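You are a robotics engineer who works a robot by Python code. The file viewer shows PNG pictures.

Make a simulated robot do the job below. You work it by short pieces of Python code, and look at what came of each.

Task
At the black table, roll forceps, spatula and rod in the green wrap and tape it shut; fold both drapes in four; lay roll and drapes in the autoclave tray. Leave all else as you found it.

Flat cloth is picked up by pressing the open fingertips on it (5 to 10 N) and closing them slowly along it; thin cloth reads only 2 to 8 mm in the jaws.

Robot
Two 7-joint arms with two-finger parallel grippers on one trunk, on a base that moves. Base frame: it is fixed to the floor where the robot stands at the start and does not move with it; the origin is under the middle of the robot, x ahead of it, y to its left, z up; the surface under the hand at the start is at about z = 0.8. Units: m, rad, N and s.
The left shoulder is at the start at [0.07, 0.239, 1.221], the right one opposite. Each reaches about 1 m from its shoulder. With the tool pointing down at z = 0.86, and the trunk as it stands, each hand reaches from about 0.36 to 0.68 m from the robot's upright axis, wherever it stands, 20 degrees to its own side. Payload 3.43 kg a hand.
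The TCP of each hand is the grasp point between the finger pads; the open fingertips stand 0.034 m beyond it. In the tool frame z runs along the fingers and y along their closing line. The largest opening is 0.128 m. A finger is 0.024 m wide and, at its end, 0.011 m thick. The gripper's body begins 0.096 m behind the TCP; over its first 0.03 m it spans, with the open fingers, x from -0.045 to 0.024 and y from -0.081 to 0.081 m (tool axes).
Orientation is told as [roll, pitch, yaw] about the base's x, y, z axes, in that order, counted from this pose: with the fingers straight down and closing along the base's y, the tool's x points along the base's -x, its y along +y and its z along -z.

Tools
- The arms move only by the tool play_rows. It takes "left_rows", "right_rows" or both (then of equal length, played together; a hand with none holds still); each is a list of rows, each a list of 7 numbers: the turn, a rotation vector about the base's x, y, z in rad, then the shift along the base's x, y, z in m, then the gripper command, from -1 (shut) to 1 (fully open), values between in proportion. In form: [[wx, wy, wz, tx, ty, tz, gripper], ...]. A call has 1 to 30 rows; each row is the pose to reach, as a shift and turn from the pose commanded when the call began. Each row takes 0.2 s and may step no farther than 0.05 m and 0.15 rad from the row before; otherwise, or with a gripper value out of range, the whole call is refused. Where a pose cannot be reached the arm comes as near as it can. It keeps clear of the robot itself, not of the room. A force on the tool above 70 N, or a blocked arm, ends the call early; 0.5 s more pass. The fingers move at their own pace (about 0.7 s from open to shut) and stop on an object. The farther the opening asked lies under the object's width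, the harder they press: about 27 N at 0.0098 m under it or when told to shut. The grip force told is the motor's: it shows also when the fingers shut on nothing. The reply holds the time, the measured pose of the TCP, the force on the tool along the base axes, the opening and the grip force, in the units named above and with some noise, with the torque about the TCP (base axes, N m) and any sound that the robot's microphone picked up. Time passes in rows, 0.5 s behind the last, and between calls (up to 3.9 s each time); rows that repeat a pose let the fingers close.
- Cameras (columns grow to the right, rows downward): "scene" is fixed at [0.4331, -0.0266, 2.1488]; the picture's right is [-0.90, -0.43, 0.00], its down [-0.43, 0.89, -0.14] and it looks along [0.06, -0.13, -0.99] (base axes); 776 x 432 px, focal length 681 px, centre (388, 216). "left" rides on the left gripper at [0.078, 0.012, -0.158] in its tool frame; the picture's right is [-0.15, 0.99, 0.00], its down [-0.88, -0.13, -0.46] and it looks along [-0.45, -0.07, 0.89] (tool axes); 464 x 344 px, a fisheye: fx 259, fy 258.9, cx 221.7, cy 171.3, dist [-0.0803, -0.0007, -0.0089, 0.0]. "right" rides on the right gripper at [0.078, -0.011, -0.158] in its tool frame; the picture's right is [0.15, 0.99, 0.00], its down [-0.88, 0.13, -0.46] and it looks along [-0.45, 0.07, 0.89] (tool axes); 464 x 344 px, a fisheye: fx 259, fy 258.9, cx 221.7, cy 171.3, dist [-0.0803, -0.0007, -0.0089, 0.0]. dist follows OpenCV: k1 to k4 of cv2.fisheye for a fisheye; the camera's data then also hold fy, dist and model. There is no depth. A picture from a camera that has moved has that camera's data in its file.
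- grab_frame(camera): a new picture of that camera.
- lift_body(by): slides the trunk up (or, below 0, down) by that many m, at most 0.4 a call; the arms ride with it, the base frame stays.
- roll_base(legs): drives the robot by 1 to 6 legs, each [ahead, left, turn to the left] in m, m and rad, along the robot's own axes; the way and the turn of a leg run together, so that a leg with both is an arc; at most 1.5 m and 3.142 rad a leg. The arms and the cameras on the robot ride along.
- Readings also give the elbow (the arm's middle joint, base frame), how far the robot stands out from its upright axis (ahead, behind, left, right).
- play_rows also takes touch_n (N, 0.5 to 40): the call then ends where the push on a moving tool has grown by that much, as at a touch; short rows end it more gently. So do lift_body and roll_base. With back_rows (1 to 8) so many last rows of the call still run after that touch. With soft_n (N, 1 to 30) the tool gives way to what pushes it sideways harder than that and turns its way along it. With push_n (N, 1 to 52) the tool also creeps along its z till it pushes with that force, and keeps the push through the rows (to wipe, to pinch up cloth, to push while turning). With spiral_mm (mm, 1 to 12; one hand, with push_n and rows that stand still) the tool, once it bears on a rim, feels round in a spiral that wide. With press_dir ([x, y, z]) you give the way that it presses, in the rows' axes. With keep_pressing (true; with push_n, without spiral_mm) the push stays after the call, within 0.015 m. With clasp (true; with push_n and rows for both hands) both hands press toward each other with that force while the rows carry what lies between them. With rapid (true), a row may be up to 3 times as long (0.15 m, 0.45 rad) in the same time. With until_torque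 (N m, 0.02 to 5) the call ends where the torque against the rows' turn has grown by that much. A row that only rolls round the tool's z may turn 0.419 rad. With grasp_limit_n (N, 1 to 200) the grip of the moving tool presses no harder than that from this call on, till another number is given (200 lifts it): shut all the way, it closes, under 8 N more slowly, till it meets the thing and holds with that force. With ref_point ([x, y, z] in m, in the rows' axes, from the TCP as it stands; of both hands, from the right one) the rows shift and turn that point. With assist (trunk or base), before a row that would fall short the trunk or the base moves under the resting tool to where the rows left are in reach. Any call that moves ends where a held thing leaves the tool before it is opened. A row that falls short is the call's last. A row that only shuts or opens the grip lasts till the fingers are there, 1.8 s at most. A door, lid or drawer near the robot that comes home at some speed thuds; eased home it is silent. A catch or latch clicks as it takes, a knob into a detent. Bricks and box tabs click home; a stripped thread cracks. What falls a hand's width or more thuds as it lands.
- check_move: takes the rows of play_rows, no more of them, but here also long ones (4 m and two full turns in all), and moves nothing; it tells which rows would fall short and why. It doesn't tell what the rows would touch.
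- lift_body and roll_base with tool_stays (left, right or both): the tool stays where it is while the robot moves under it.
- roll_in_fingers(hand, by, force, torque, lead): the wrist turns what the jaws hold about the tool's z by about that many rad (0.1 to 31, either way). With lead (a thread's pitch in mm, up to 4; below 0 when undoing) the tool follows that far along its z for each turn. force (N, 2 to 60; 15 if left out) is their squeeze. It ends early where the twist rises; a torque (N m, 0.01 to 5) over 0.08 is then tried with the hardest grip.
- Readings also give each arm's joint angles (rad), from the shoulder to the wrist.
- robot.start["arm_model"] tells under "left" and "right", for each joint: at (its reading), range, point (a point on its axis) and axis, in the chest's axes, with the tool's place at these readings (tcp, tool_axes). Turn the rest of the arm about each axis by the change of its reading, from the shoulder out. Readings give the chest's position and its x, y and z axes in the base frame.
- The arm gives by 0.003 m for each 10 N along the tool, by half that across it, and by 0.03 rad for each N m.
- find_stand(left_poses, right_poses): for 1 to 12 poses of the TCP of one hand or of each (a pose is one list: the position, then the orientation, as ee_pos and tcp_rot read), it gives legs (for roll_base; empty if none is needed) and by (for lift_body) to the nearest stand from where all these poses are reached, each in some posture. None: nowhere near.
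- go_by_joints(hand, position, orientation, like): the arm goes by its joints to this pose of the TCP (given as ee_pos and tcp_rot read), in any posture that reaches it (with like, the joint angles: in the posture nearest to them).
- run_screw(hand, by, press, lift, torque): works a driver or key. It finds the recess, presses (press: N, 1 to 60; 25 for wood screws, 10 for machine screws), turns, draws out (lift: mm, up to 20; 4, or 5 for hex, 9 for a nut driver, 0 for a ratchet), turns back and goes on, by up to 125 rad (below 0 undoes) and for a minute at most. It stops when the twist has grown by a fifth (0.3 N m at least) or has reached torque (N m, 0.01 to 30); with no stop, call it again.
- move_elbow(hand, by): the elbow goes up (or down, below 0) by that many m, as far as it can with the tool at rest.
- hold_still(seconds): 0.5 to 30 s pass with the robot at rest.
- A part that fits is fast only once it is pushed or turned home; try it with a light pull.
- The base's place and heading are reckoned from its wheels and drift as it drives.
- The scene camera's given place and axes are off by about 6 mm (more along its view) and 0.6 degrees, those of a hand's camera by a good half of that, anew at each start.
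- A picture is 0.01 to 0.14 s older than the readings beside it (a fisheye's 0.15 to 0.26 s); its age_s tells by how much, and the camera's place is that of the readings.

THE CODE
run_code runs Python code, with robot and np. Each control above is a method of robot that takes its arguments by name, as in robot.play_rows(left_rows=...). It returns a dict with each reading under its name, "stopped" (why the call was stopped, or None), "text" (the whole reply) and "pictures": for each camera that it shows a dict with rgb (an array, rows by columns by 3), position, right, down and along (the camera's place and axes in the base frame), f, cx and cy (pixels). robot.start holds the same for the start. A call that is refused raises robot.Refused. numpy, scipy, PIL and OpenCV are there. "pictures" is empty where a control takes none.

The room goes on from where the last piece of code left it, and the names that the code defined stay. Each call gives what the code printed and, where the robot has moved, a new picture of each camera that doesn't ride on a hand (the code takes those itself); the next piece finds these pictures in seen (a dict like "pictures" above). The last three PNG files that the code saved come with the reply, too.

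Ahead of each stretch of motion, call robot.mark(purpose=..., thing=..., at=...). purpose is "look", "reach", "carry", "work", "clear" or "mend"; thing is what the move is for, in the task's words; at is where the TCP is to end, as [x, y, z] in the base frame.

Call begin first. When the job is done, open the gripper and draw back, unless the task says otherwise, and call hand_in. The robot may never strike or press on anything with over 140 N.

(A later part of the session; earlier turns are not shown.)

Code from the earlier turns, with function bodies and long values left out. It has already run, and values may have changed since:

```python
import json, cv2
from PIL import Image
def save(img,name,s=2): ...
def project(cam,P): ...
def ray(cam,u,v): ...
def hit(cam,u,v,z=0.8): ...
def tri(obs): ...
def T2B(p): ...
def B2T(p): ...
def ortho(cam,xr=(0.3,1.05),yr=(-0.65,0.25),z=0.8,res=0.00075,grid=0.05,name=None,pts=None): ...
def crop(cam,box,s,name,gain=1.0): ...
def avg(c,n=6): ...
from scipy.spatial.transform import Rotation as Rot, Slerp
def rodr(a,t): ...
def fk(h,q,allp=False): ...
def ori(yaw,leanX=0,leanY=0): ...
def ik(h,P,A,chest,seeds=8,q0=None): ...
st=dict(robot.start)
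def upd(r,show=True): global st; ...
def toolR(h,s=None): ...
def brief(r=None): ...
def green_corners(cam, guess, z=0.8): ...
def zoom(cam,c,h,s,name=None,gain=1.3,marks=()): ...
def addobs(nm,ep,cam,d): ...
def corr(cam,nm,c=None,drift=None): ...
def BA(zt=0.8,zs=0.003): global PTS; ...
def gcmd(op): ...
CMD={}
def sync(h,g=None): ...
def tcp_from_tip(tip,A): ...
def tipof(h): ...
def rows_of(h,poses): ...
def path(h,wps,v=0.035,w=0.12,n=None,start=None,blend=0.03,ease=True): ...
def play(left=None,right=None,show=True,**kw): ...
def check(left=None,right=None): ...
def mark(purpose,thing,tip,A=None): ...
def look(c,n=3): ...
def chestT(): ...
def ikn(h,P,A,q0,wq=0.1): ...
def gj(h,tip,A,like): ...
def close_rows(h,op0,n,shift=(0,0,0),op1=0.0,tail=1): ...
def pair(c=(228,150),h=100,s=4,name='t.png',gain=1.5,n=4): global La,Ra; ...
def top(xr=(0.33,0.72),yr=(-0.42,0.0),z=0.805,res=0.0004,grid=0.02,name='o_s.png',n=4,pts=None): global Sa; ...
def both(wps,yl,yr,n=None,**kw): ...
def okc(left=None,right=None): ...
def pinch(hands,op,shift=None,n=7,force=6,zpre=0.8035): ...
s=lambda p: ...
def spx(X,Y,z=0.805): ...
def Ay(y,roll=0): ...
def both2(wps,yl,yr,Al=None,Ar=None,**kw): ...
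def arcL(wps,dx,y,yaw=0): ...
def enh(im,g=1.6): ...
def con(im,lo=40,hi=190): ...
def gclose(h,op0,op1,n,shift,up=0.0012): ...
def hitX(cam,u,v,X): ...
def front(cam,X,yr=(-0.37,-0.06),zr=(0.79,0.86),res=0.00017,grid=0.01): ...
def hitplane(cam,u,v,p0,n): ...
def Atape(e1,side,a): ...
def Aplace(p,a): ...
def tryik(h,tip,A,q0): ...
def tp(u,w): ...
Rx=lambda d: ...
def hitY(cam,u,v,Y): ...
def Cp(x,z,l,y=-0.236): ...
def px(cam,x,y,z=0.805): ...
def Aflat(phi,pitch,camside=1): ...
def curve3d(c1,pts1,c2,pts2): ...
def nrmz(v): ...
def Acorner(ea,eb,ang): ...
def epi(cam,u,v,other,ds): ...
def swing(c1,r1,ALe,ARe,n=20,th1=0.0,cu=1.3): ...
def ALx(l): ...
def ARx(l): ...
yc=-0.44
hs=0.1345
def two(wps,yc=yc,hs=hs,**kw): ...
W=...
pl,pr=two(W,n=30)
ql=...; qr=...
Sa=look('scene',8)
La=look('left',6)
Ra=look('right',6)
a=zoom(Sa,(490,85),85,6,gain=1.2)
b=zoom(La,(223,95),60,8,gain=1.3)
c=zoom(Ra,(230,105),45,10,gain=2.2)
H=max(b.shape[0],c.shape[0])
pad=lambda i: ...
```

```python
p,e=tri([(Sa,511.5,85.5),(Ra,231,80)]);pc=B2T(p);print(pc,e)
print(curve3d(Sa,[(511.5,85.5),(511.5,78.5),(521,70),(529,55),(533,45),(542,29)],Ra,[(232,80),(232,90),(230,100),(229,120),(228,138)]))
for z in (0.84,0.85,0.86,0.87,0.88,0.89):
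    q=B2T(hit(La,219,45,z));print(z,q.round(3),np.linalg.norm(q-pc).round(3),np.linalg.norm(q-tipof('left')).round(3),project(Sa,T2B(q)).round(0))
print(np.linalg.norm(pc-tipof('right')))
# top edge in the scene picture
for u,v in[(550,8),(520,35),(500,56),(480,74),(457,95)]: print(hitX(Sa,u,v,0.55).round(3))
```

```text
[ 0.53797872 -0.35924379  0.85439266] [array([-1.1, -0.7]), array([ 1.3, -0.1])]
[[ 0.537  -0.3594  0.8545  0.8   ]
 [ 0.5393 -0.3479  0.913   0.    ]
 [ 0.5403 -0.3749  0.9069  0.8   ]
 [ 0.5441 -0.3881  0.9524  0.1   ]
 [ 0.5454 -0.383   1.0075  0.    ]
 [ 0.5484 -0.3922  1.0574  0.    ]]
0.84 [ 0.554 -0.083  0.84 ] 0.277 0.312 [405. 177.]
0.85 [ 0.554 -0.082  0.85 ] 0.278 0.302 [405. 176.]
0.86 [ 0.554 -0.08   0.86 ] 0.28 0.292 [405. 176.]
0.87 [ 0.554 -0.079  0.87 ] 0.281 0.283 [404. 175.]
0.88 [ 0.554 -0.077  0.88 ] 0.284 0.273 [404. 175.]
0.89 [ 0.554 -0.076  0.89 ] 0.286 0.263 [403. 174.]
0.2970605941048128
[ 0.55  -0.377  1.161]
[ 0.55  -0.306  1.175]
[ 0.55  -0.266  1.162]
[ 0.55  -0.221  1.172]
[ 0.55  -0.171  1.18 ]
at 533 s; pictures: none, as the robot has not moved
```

```python
def two(wps,yc,hs=0.1345,dz=0.0,**kw):
    pl=path('left',[([x,yc+hs,z-dz],ALx(l),g) for x,z,l,g in wps],**kw);kw=dict(kw);kw['n']=len(pl)
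    pr=path('right',[([x,yc-hs,z+dz],ARx(l),g) for x,z,l,g in wps],**kw)
    return pl,pr
yc=-0.455
W=[(0.48,1.13,0,-1),(0.54,1.06,0,-1),(0.605,1.0,-10,-1),(0.675,0.94,-25,-1)]
pl1,pr1=two(W[:1],yc,dz=0.007,n=16)
stl=dict(p=pl1[-1][0],A=pl1[-1][1],g=-1);str_=dict(p=pr1[-1][0],A=pr1[-1][1],g=-1)
pl2=path('left',[([x,yc+0.1345,z-0.007],ALx(l),g) for x,z,l,g in W[1:]],n=22,start=stl)
pr2=path('right',[([x,yc-0.1345,z+0.007],ARx(l),g) for x,z,l,g in W[1:]],n=22,start=str_)
if okc(pl1+pl2,pr1+pr2):
    mark('work','beige drape',[0.675,yc-0.1345,0.947],ARx(-25))
    play(pl1,pr1,show=False);play(pl2,pr2)
    top((0.33,0.80),(-0.70,-0.15),z=0.802,res=0.0005)
    La=look('left',3);Ra=look('right',3)
    Image.fromarray(np.hstack([cv2.resize(La['rgb'],None,fx=2,fy=2,interpolation=cv2.INTER_CUBIC),cv2.resize(Ra['rgb'],None,fx=2,fy=2,interpolation=cv2.INTER_CUBIC)])).save('t.png')
```

```text
check: every row is in reach
L T [ 0.6606 -0.3139  0.9631] z [ 0.42 -0.17 -0.89] x [ 0.07  0.99 -0.15] F [-1.4  0.8  1.2] op 0.0023 g 10.6 q [ 1.65  0.06 -1.85  1.41  1.26 -1.06 -0.13] elb [0.44 0.04 1.26]
R T [ 0.6603 -0.595   0.9771] z [ 0.42  0.17 -0.89] x [ 0.07 -0.98 -0.16] F [-0.3  0.6 -0.6] op 0.0019 g 26.4 q [ 1.69  1.04 -1.86  1.64  1.5  -0.92 -0.96] elb [ 0.26 -0.79  1.25]
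t 542.5 chest [-0.049 -0.205  1.232]
at 543 s; pictures: scene, o_s.png, t.png
```

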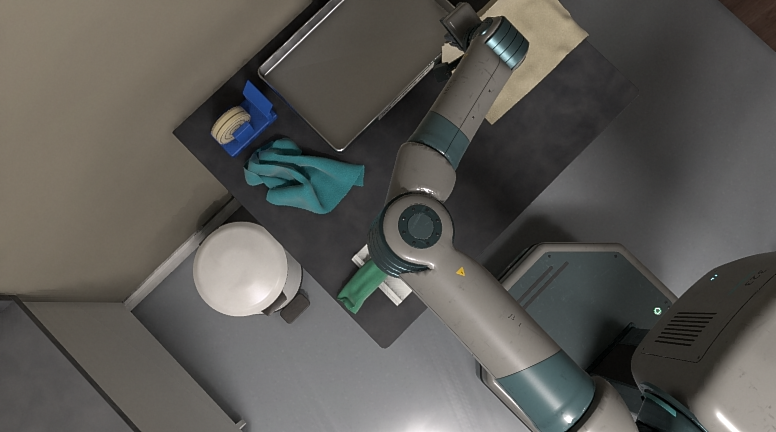

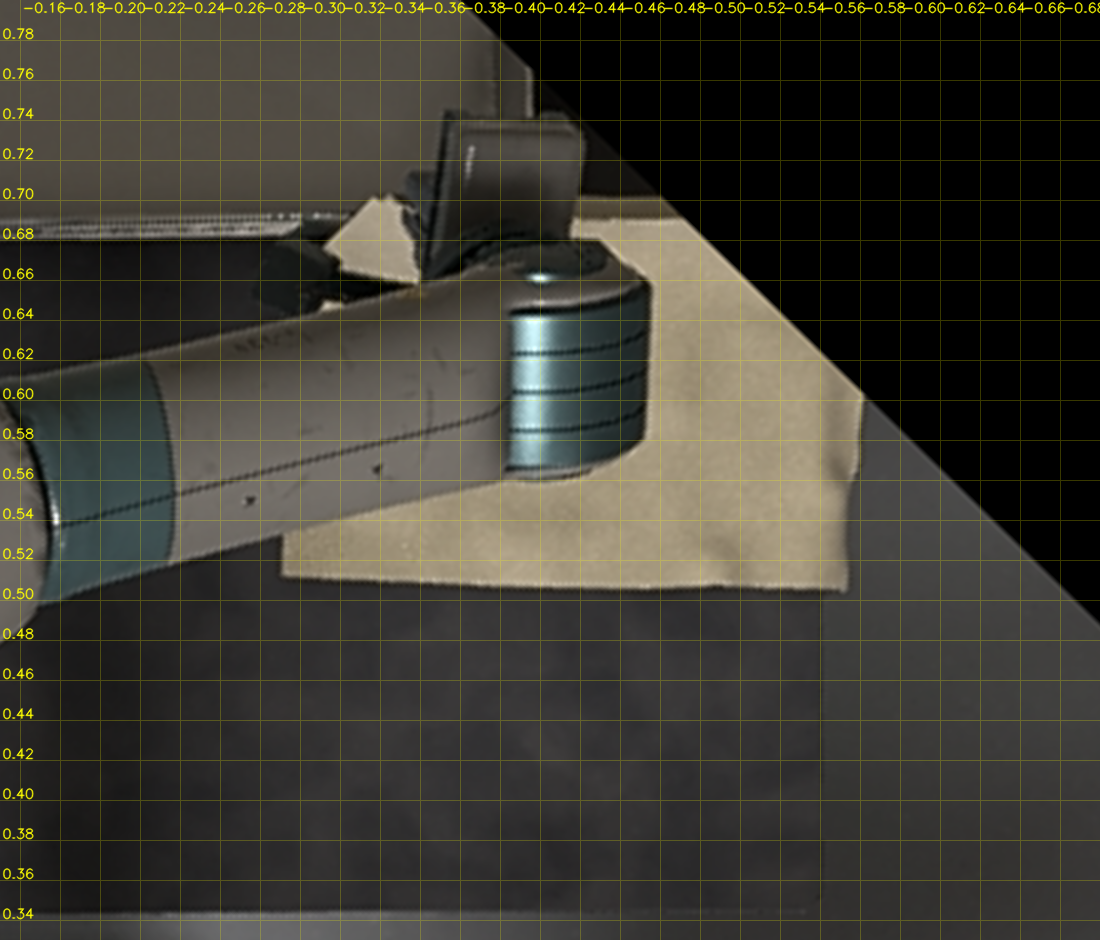

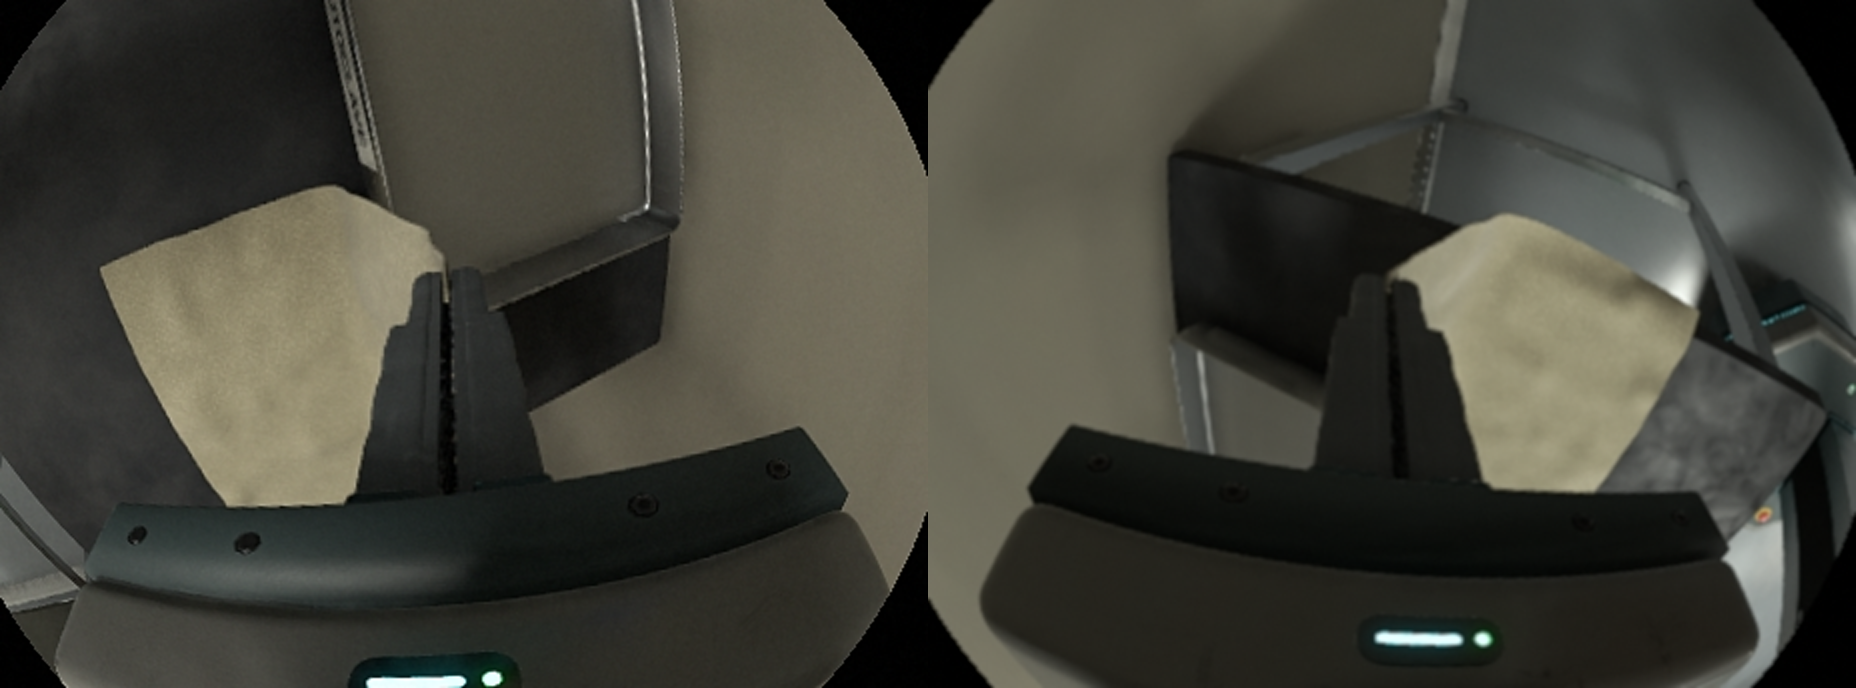

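```python
a=ortho(La,(0.46,0.74),(-0.45,-0.22),0.802,0.0003,grid=0.02);b=ortho(Ra,(0.46,0.74),(-0.65,-0.42),0.802,0.0003,grid=0.02)
Image.fromarray(np.hstack([a,b])).save('t.png')
print(B2T(hit(La,50.5,134.5,0.802)),B2T(hit(Ra,385,157,0.80)),B2T(hit(Sa,493,124,0.802)),B2T(hit(Sa,589,35,0.80)))
p,e=tri([(Sa,589,35),(Ra,385,157)]);print(B2T(p),e)
p,e=tri([(Sa,493,124),(La,50.5,134.5)]);print(B2T(p),e)
```

```text
[ 0.51447352 -0.29431864  0.802     ] [ 0.50950747 -0.57903685  0.8       ] [ 0.51046059 -0.29377332  0.802     ] [ 0.50358602 -0.57384972  0.8       ]
[ 0.5055411  -0.57679687  0.792756  ] [array([-0.8, -0.2]), array([1. , 0.1])]
[ 0.51119851 -0.29693229  0.7921506 ] [array([ 0., -0.]), array([-0. , -0.1])]
at 543 s; pictures: t.png
```

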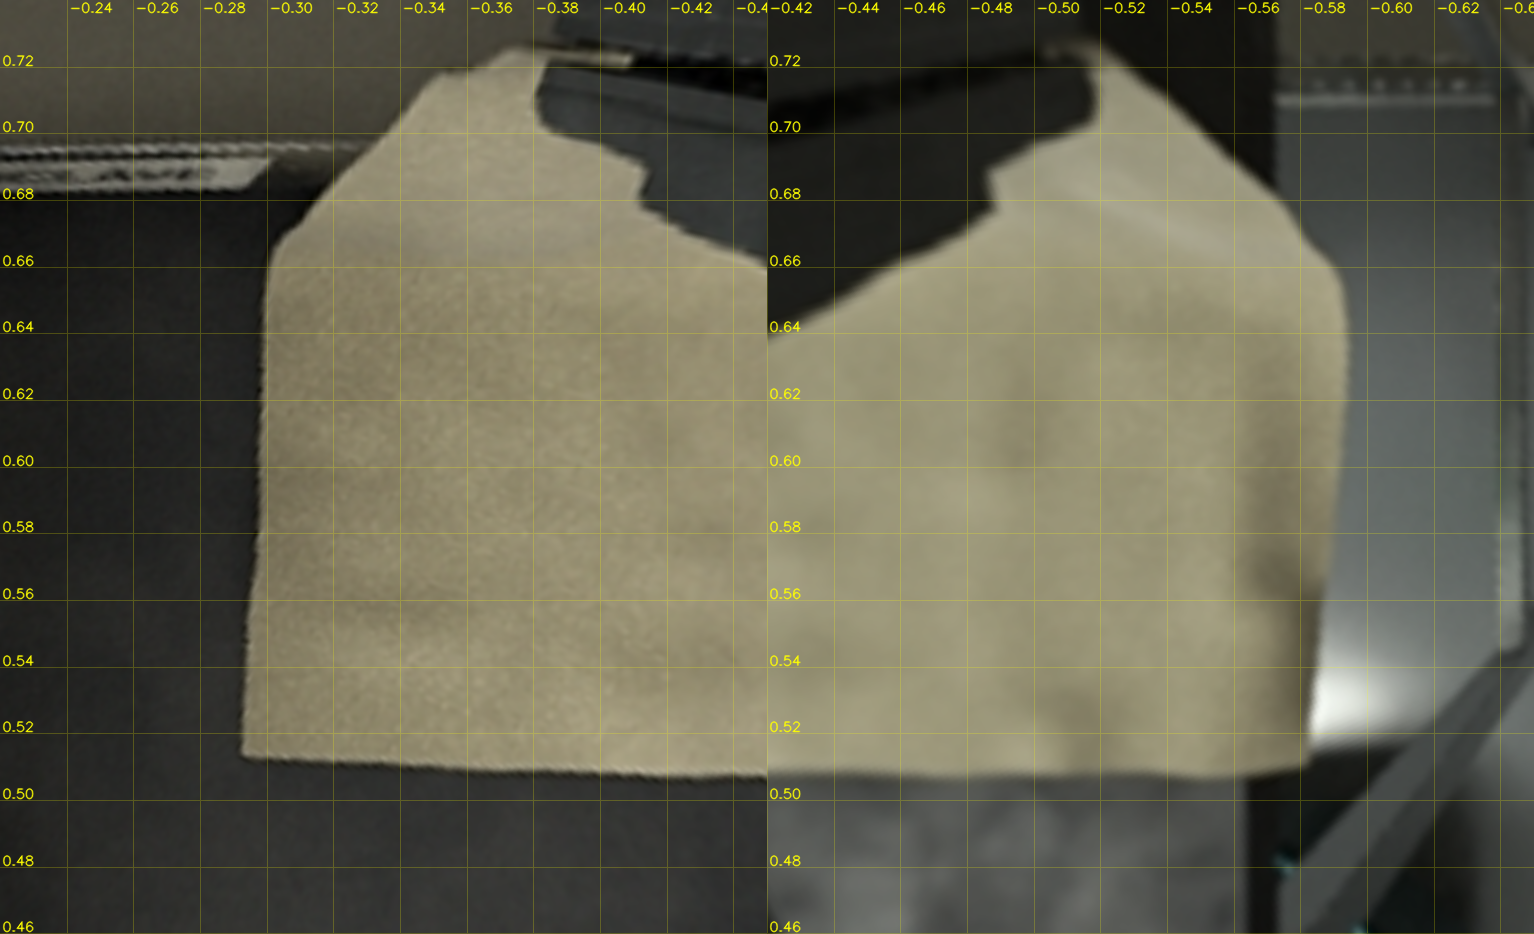

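```python
pl=path('left',[([0.62,-0.313,0.908],ALx(-35),-1),([0.572,-0.307,0.862],ALx(-45),-1),([0.539,-0.305,0.818],ALx(-50),-1)],n=16)
pr=path('right',[([0.612,-0.582,0.921],ARx(-35),-1),([0.558,-0.575,0.87],ARx(-45),-1),([0.522,-0.573,0.818],ARx(-50),-1)],n=16)
def hands2(name='t.png',n=3):
    global La,Ra
    La=look('left',n);Ra=look('right',n)
    Image.fromarray(np.hstack([cv2.resize(La['rgb'],None,fx=2,fy=2,interpolation=cv2.INTER_CUBIC),cv2.resize(Ra['rgb'],None,fx=2,fy=2,interpolation=cv2.INTER_CUBIC)])).save(name)
if okc(pl,pr):
    mark('work','beige drape',[0.522,-0.573,0.818],ARx(-50))
    play(pl,pr)
    top((0.40,0.76),(-0.66,-0.2),z=0.805,res=0.0004);hands2()
```

```text
check: every row is in reach
L T [ 0.5125 -0.2978  0.8396] z [ 0.75 -0.17 -0.63] x [ 0.13  0.98 -0.11] F [-2.5  1.   2.6] op 0.0023 g 9.8 q [ 1.42  0.03 -2.13  1.93  0.33 -1.45  0.64] elb [0.44 0.02 1.15]
R T [ 0.4959 -0.5783  0.8396] z [ 0.76  0.17 -0.63] x [ 0.13 -0.99 -0.11] F [-0.1  0.3  0.2] op 0.0019 g 26.9 q [ 1.1   1.32 -1.83  2.18 -0.05 -0.68  0.1 ] elb [ 0.14 -0.85  1.16]
t 546.8 chest [-0.05  -0.205  1.232]
at 547 s; pictures: scene, o_s.png, t.png
```

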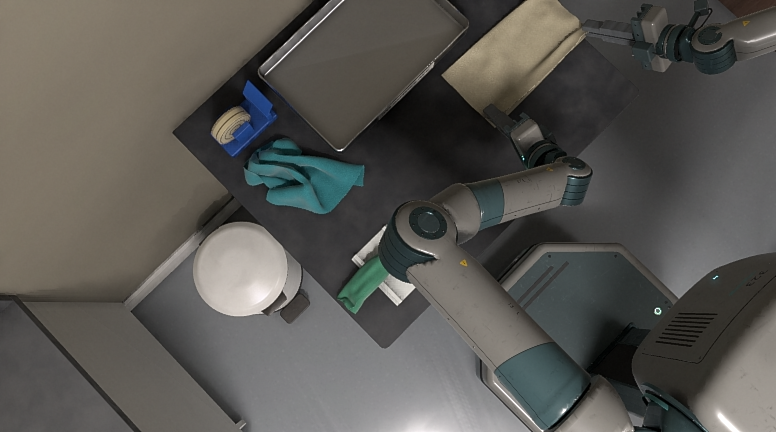

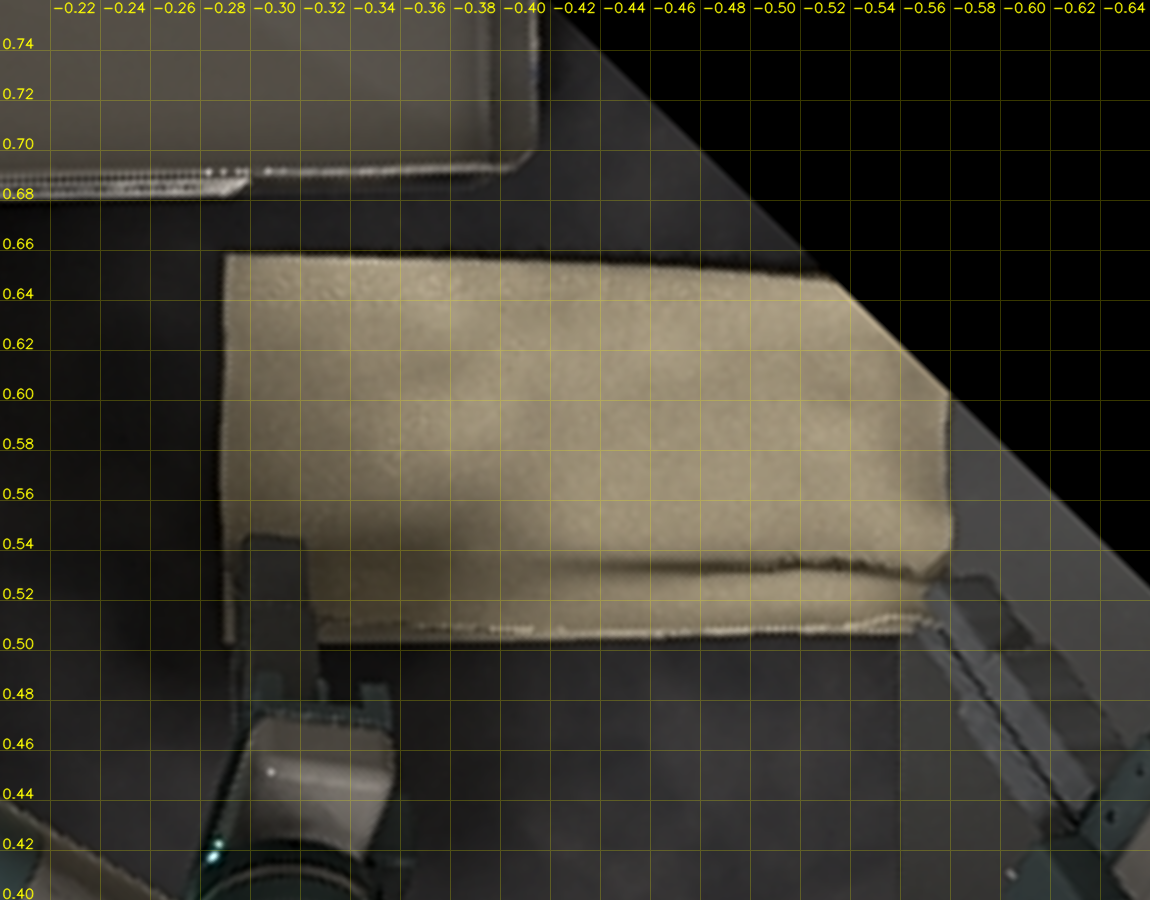

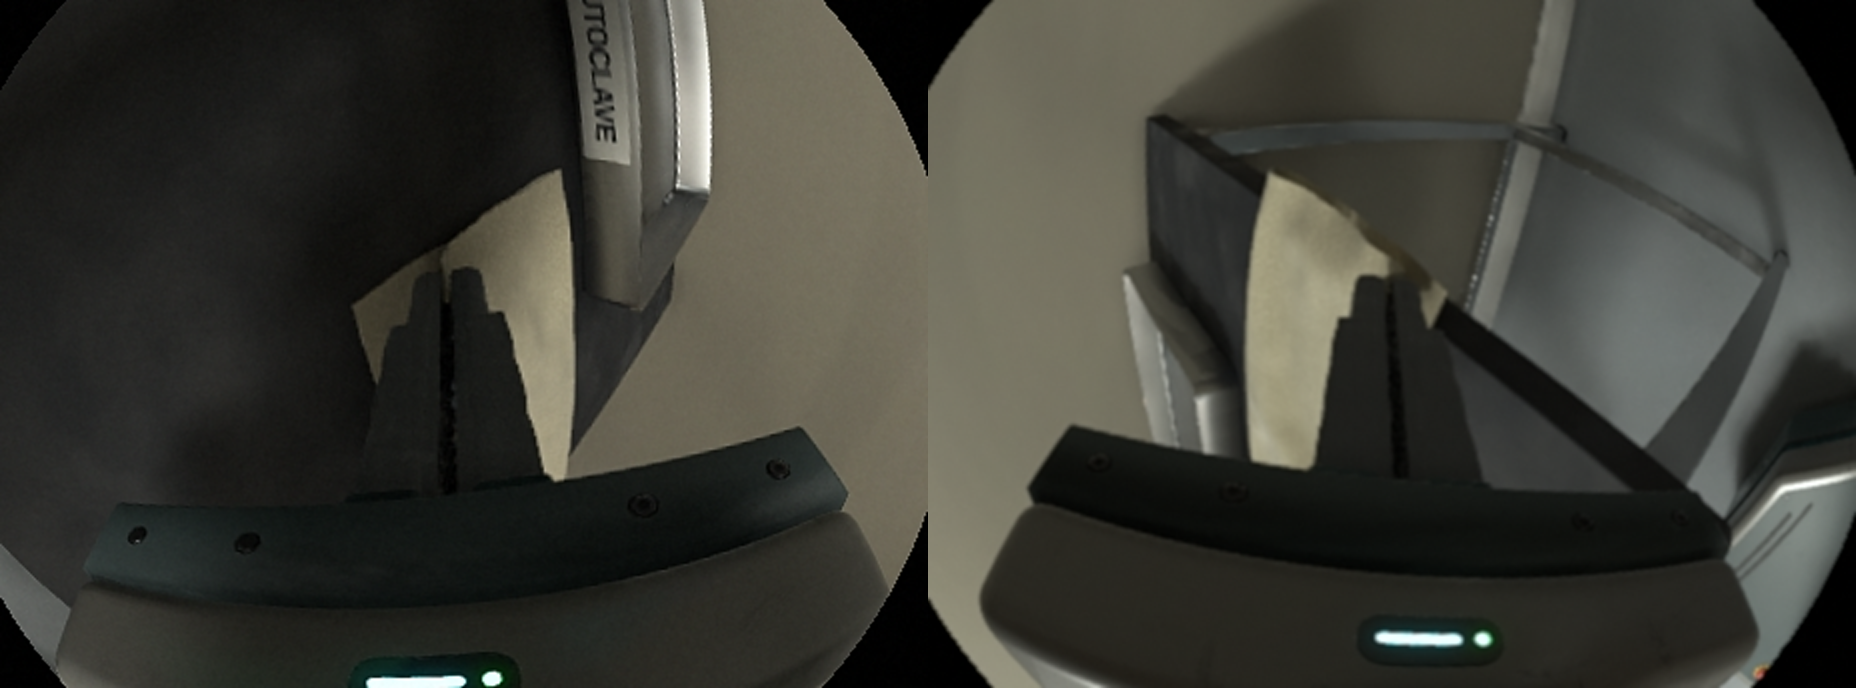

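```python
tl,tr=tipof('left'),tipof('right');zl=CMD['left']['A'][:,2];zr=CMD['right']['A'][:,2]
AG,hG,nG=Aflat(72,10,1)
gp=np.array([0.57,-0.567,0.800]);pre=gp-0.045*AG[:,2]
g1=gcmd(0.016)
mark('clear','beige drape',tr-0.04*zr,CMD['right']['A'])
pl=[(CMD['left']['p']+[0,0,0.001*i],CMD['left']['A'],g1) for i in (1,2,3)];pr=[(CMD['right']['p']+[0,0,0.001*i],CMD['right']['A'],g1) for i in (1,2,3)]
sl_=dict(p=pl[-1][0],A=pl[-1][1],g=g1);sr_=dict(p=pr[-1][0],A=pr[-1][1],g=g1)
pr2=path('right',[(tr-0.04*zr+[0,0,0.003],None,g1),([0.50,-0.63,0.84],Rot.from_matrix([CMD['right']['A'],AG]).mean().as_matrix(),gcmd(0.035)),(pre,AG,gcmd(0.05))],v=0.02,w=0.11,start=sr_,blend=0.015)
pl2=path('left',[(tl-0.05*zl+[0,0,0.003],None,g1),([0.48,-0.24,0.92],ori(-90,-35,10),g1)],v=0.02,start=sl_,blend=0.015,n=len(pr2))
print(len(pr2))
if okc(pl+pl2,pr+pr2):
    play(pl+pl2[:6],pr+pr2[:6],show=False)
    mark('reach','beige drape',gp,AG)
    play(pl2[6:],pr2[6:])
    top((0.40,0.76),(-0.66,-0.2),z=0.805,res=0.0004);hands2()
```

```text
17
check: every row is in reach
L T [ 0.4608 -0.2334  0.948 ] z [ 0.56 -0.17 -0.81] x [ 0.1   0.99 -0.14] F [-1.8  0.6  1.7] op 0.016 g 0.1 q [ 1.64  0.23 -1.93  2.26  0.77 -1.42  0.55] elb [0.44 0.11 1.25]
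R T [ 0.5453 -0.6415  0.813 ] z [ 0.31  0.94 -0.17] x [ 0.95 -0.31 -0.  ] F [ 0.5 -0.1 -1.2] op 0.0483 g 0.2 q [ 0.48  0.89 -0.59  0.88 -0.61  1.43 -0.35] elb [ 0.18 -0.76  0.99]
t 555.1 chest [-0.049 -0.205  1.23 ]
at 555 s; pictures: scene, o_s.png, t.png
```

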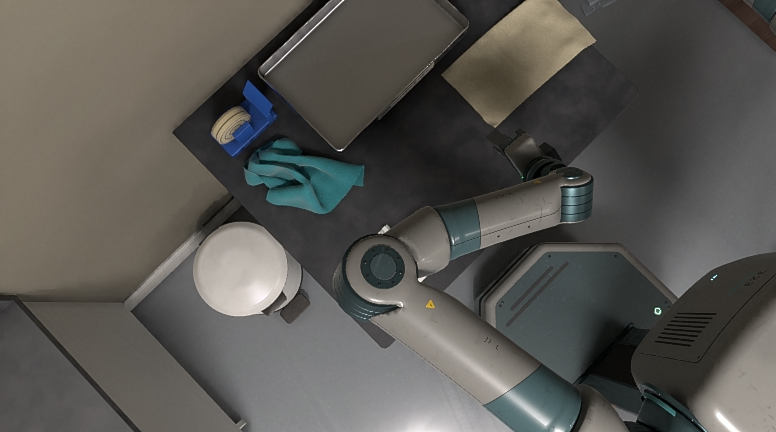

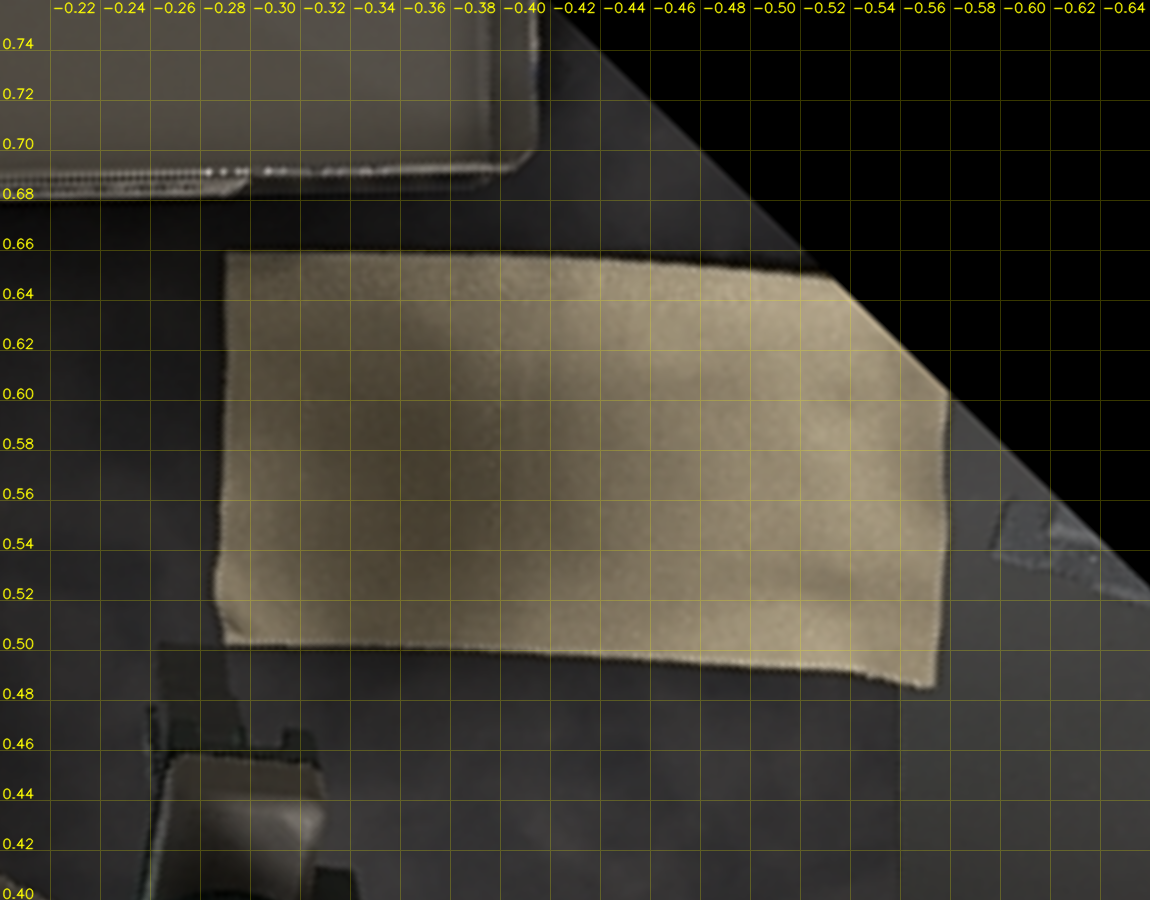

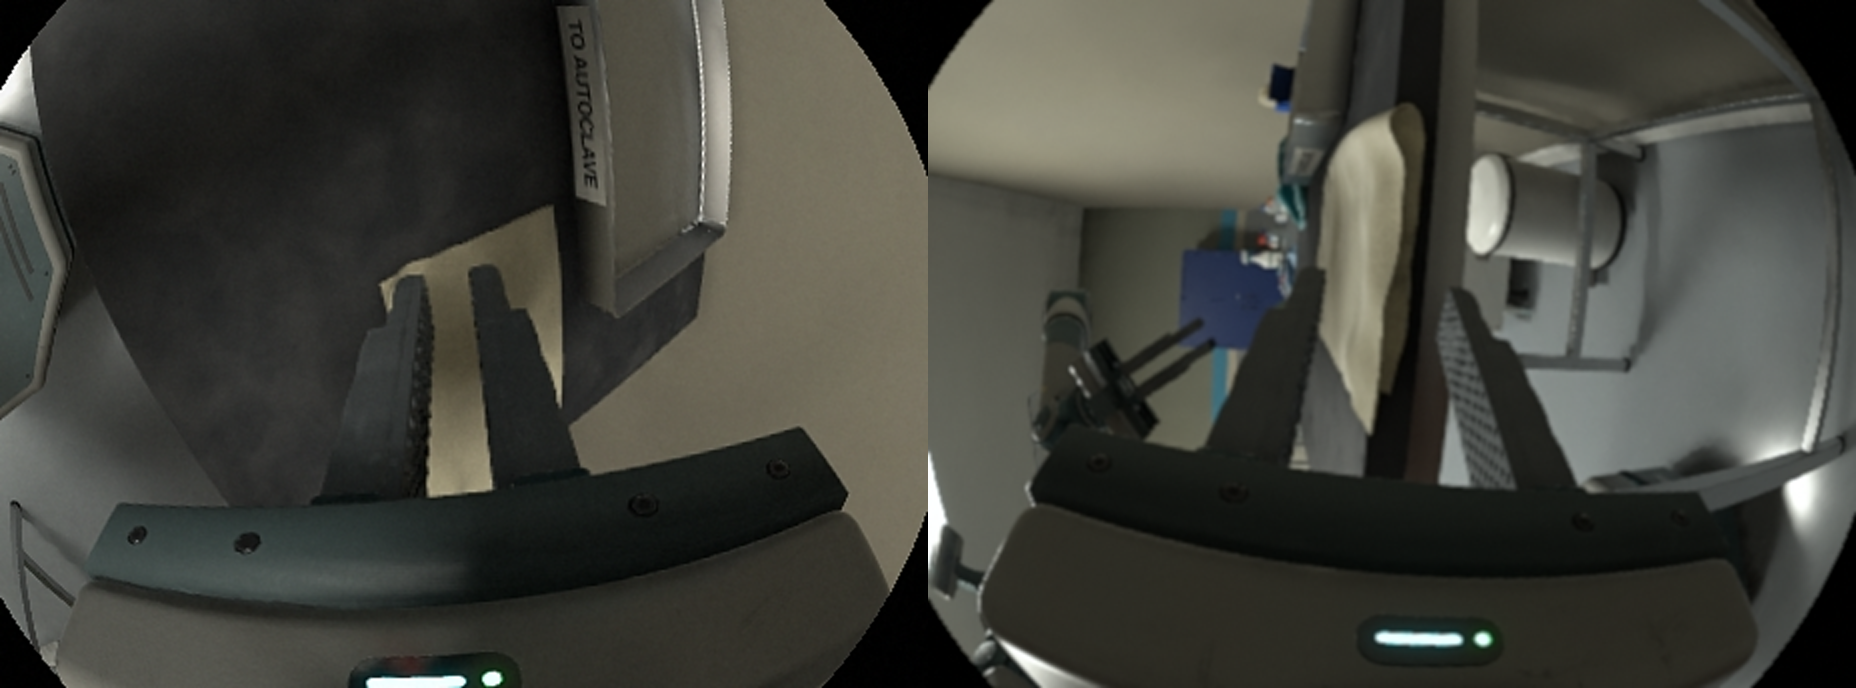

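```python
Ra=look('right',6);La=look('left',6)
a=zoom(Ra,(228,135),100,5,gain=1.6);b=zoom(La,(215,140),50,10,gain=1.6)
Image.fromarray(np.hstack([a,b])).save('t.png')
zoom(Sa,(545,62),70,7,name='s.png')
```

```text
at 555 s; pictures: t.png, s.png
```

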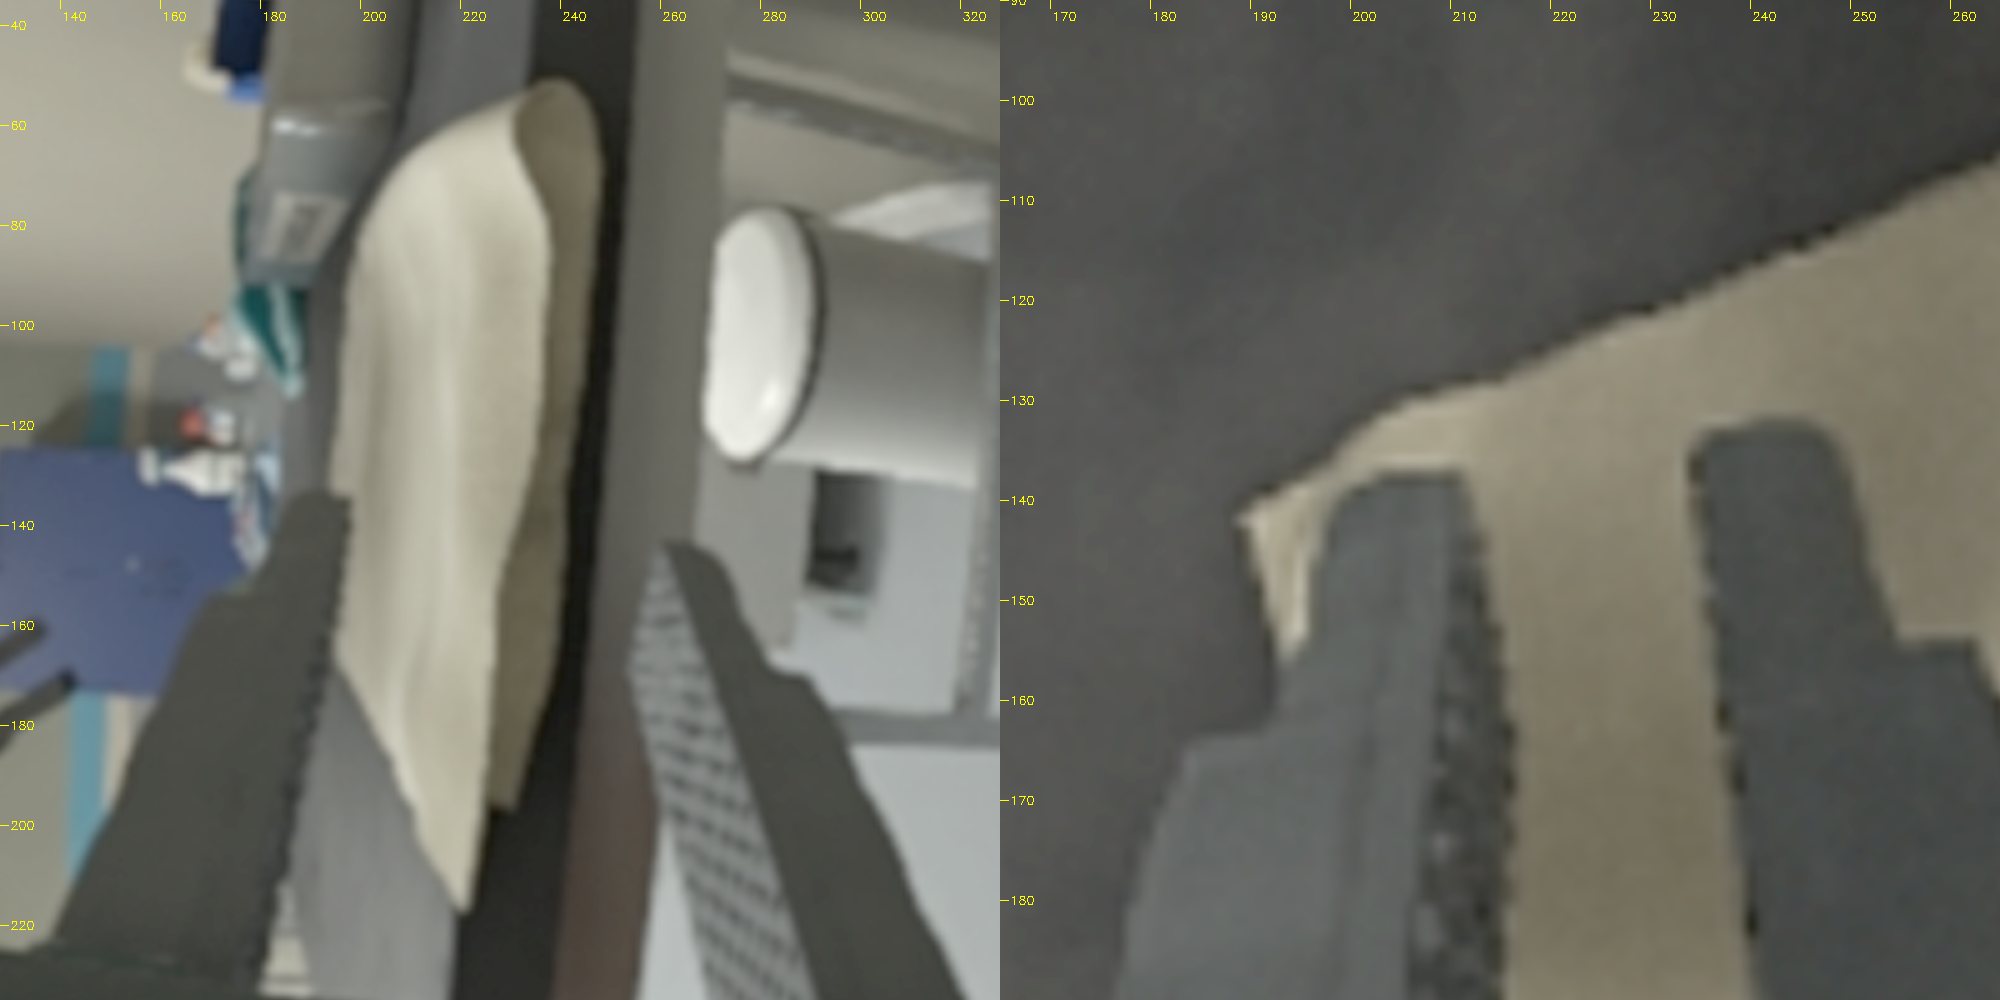

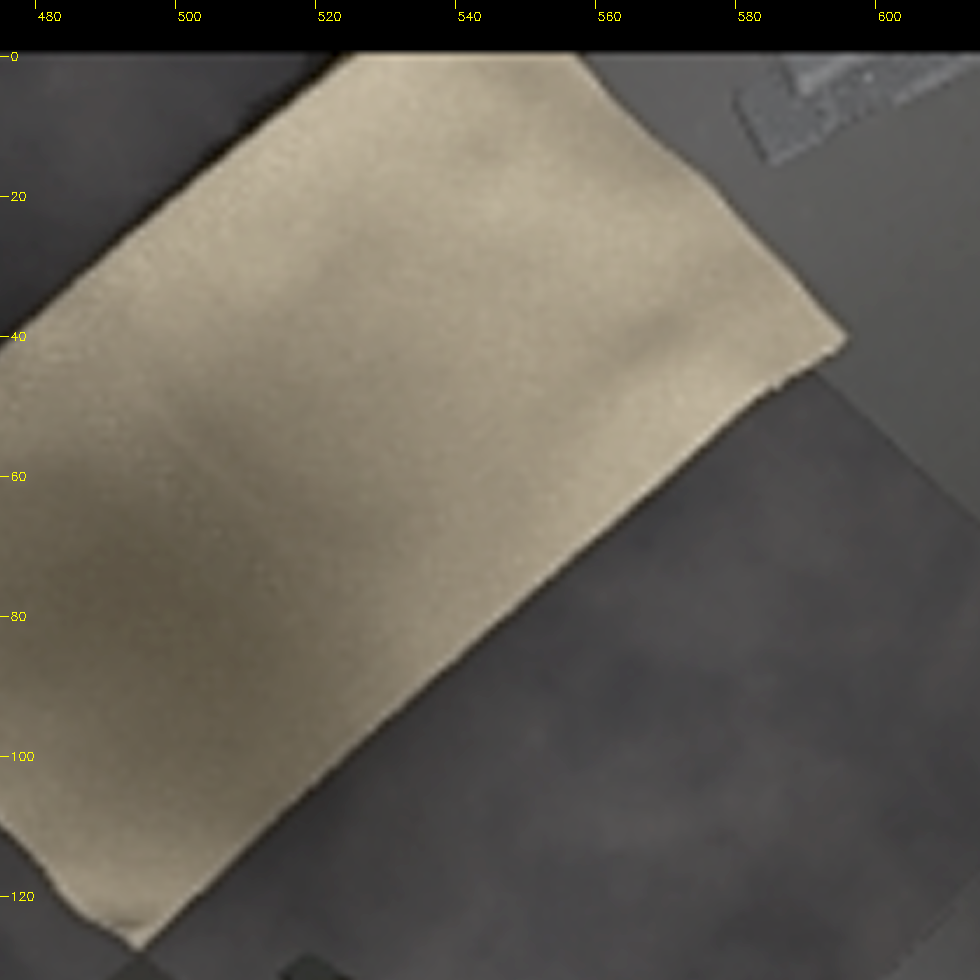

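```python
p,e=tri([(Sa,596,40),(Ra,221,217.5)]);print('top corner',B2T(p),e)
for Y in(-0.57,-0.575,-0.58): print(Y,[hitY(Ra,u,v,Y).round(4) for u,v in[(231,197),(240,160),(242,130),(248,75),(240,51),(227,165),(237,120),(238,85)]])
print('table edge',[hitY(Ra,u,v,-0.56).round(4) for u,v in[(219,230),(235,45),(240,230),(255,45)]])
print([B2T(hit(Ra,u,v,0.8005)).round(4) for u,v in[(219,230),(235,45)]])
print(B2T(Ra['position']))
print([B2T(hit(Sa,u,v,0.8005)).round(4) for u,v in[(592,45),(614,66)]])
print(curve3d(Sa,[(596,40),(586,29),(576,18),(566,10),(558,1)],Ra,[(221,217.5),(227,165),(228,150),(233,130),(237,110),(238,85)]))
```

```text
top corner [ 0.48638609 -0.5765809   0.79928952] [array([-0.2, -0.1]), array([-0.1,  0.5])]
-0.57 [array([ 0.5066, -0.57  ,  0.7893]), array([ 0.5445, -0.57  ,  0.7838]), array([ 0.5741, -0.57  ,  0.7845]), array([ 0.6304, -0.57  ,  0.783 ]), array([ 0.6551, -0.57  ,  0.7932]), array([ 0.5387, -0.57  ,  0.7964]), array([ 0.5834, -0.57  ,  0.7904]), array([ 0.6184, -0.57  ,  0.7924])]
-0.575 [array([ 0.508 , -0.575 ,  0.7907]), array([ 0.545 , -0.575 ,  0.7852]), array([ 0.574, -0.575,  0.786]), array([ 0.6292, -0.575 ,  0.7845]), array([ 0.6534, -0.575 ,  0.7944]), array([ 0.5394, -0.575 ,  0.7977]), array([ 0.5831, -0.575 ,  0.7918]), array([ 0.6175, -0.575 ,  0.7937])]
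-0.58 [array([ 0.5093, -0.58  ,  0.7921]), array([ 0.5456, -0.58  ,  0.7867]), array([ 0.574 , -0.58  ,  0.7874]), array([ 0.628, -0.58 ,  0.786]), array([ 0.6517, -0.58  ,  0.7957]), array([ 0.5401, -0.58  ,  0.7989]), array([ 0.5829, -0.58  ,  0.7931]), array([ 0.6165, -0.58  ,  0.795 ])]
table edge [array([ 0.4663, -0.56  ,  0.7963]), array([ 0.6647, -0.56  ,  0.7965]), array([ 0.4662, -0.56  ,  0.7726]), array([ 0.669 , -0.56  ,  0.7746])]
[array([ 0.4739, -0.578 ,  0.8005]), array([ 0.6584, -0.5773,  0.8005])]
[ 0.5720843  -0.81330987  0.85538214]
[array([ 0.4843, -0.5622,  0.8005]), array([ 0.4212, -0.5619,  0.8005])]
[[ 0.4864 -0.5766  0.7993  0.5   ]
 [ 0.5172 -0.5792  0.7992  0.2   ]
 [ 0.5482 -0.5817  0.7994  0.    ]
 [ 0.5754 -0.5811  0.7961  0.    ]
 [ 0.6008 -0.5838  0.7954  0.1   ]]
at 555 s; pictures: none, as the robot has not moved
```

```python
pr=path('right',[([0.566,-0.570,0.796],AG,gcmd(0.042)),([0.566,-0.570,0.825],AG,gcmd(0.022)),([0.570,-0.556,0.825],AG,gcmd(0.022))],v=0.008,blend=0.003)
print(len(pr))
mark('reach','beige drape',[0.570,-0.556,0.825],AG)
if okc(right=pr):
    play(right=pr+[pr[-1]])
    Ra=look('right',4);Sa=look('scene',3)
    Image.fromarray(np.hstack([zoom(Ra,(228,135),110,4,gain=1.6),zoom(Sa,(555,55),55,8)])).save('t.png')
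```

```text
14
check: every row is in reach
L T [ 0.461  -0.2333  0.9479] z [ 0.56 -0.17 -0.81] x [ 0.1   0.99 -0.14] F [-2.   0.5  1.2] op 0.016 g 0.1 q [ 1.64  0.23 -1.93  2.26  0.77 -1.42  0.55] elb [0.44 0.11 1.25]
R T [ 0.5595 -0.5882  0.8306] z [ 0.31  0.94 -0.17] x [ 0.95 -0.31 -0.  ] F [ 0.2 -0.7 -1.2] op 0.022 g 0.1 q [ 0.46  0.9  -0.6   1.08 -0.62  1.27 -0.26] elb [ 0.17 -0.76  0.99]
t 558.3 chest [-0.05  -0.205  1.23 ]
at 558 s; pictures: scene, t.png
```

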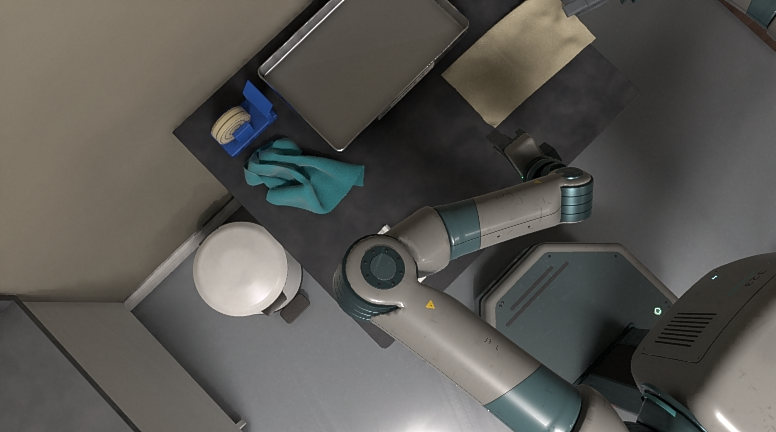

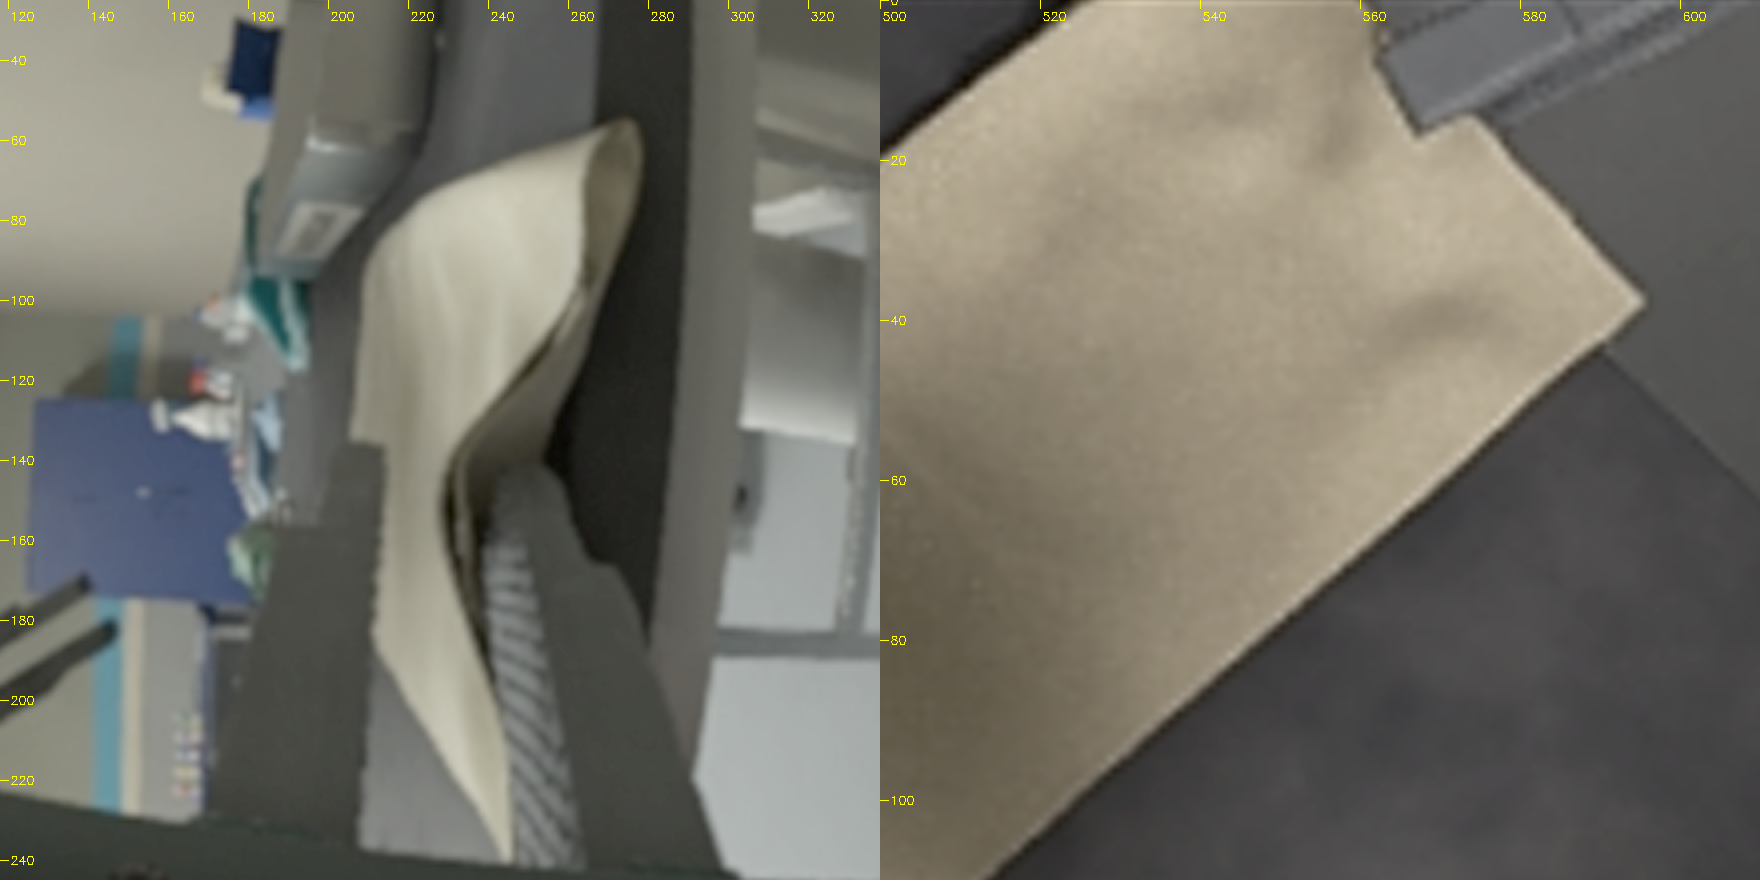

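```python
def AF(th,A=None): return rodr([1,0,0],-np.radians(th))@(AG if A is None else A)
Wd=[([0.572,-0.615,0.865],AF(20),-1),([0.574,-0.655,0.915],AF(42),-1)]
Wf=[([0.576,-0.595,0.925],AF(75),-1),([0.578,-0.52,0.895],AF(105),-1),([0.579,-0.472,0.85],AF(122),-1),([0.579,-0.468,0.822],AF(125),-1)]
q=st['right_joint angles']
for p,A,g in Wd+Wf:
    a=tryik('right',p,A,q);q=a[0];print(a)
print(okc(right=path('right',Wd+Wf,n=30)))
```

```text
(array([ 0.6 ,  1.11, -0.74,  1.26, -0.81,  1.15, -0.11]), np.float64(0.0), array([ 0.16, -0.81,  1.07]))
(array([ 0.83,  1.24, -0.87,  1.48, -1.18,  1.13,  0.19]), np.float64(0.0), array([ 0.16, -0.84,  1.14]))
(array([ 1.23,  1.13, -1.25,  1.88, -1.86,  1.34,  0.81]), np.float64(0.0), array([ 0.22, -0.82,  1.17]))
(array([ 1.6 ,  0.73, -1.91,  1.95, -2.1 ,  1.59,  1.29]), np.float64(0.0), array([ 0.36, -0.7 ,  1.23]))
(array([ 1.61,  0.38, -2.18,  1.79, -2.07,  1.68,  1.47]), np.float64(0.0), array([ 0.43, -0.57,  1.23]))
(array([ 1.56,  0.32, -2.21,  1.72, -2.09,  1.69,  1.49]), np.float64(0.0), array([ 0.43, -0.55,  1.21]))
check: every row is in reach
True
at 558 s; pictures: scene
```

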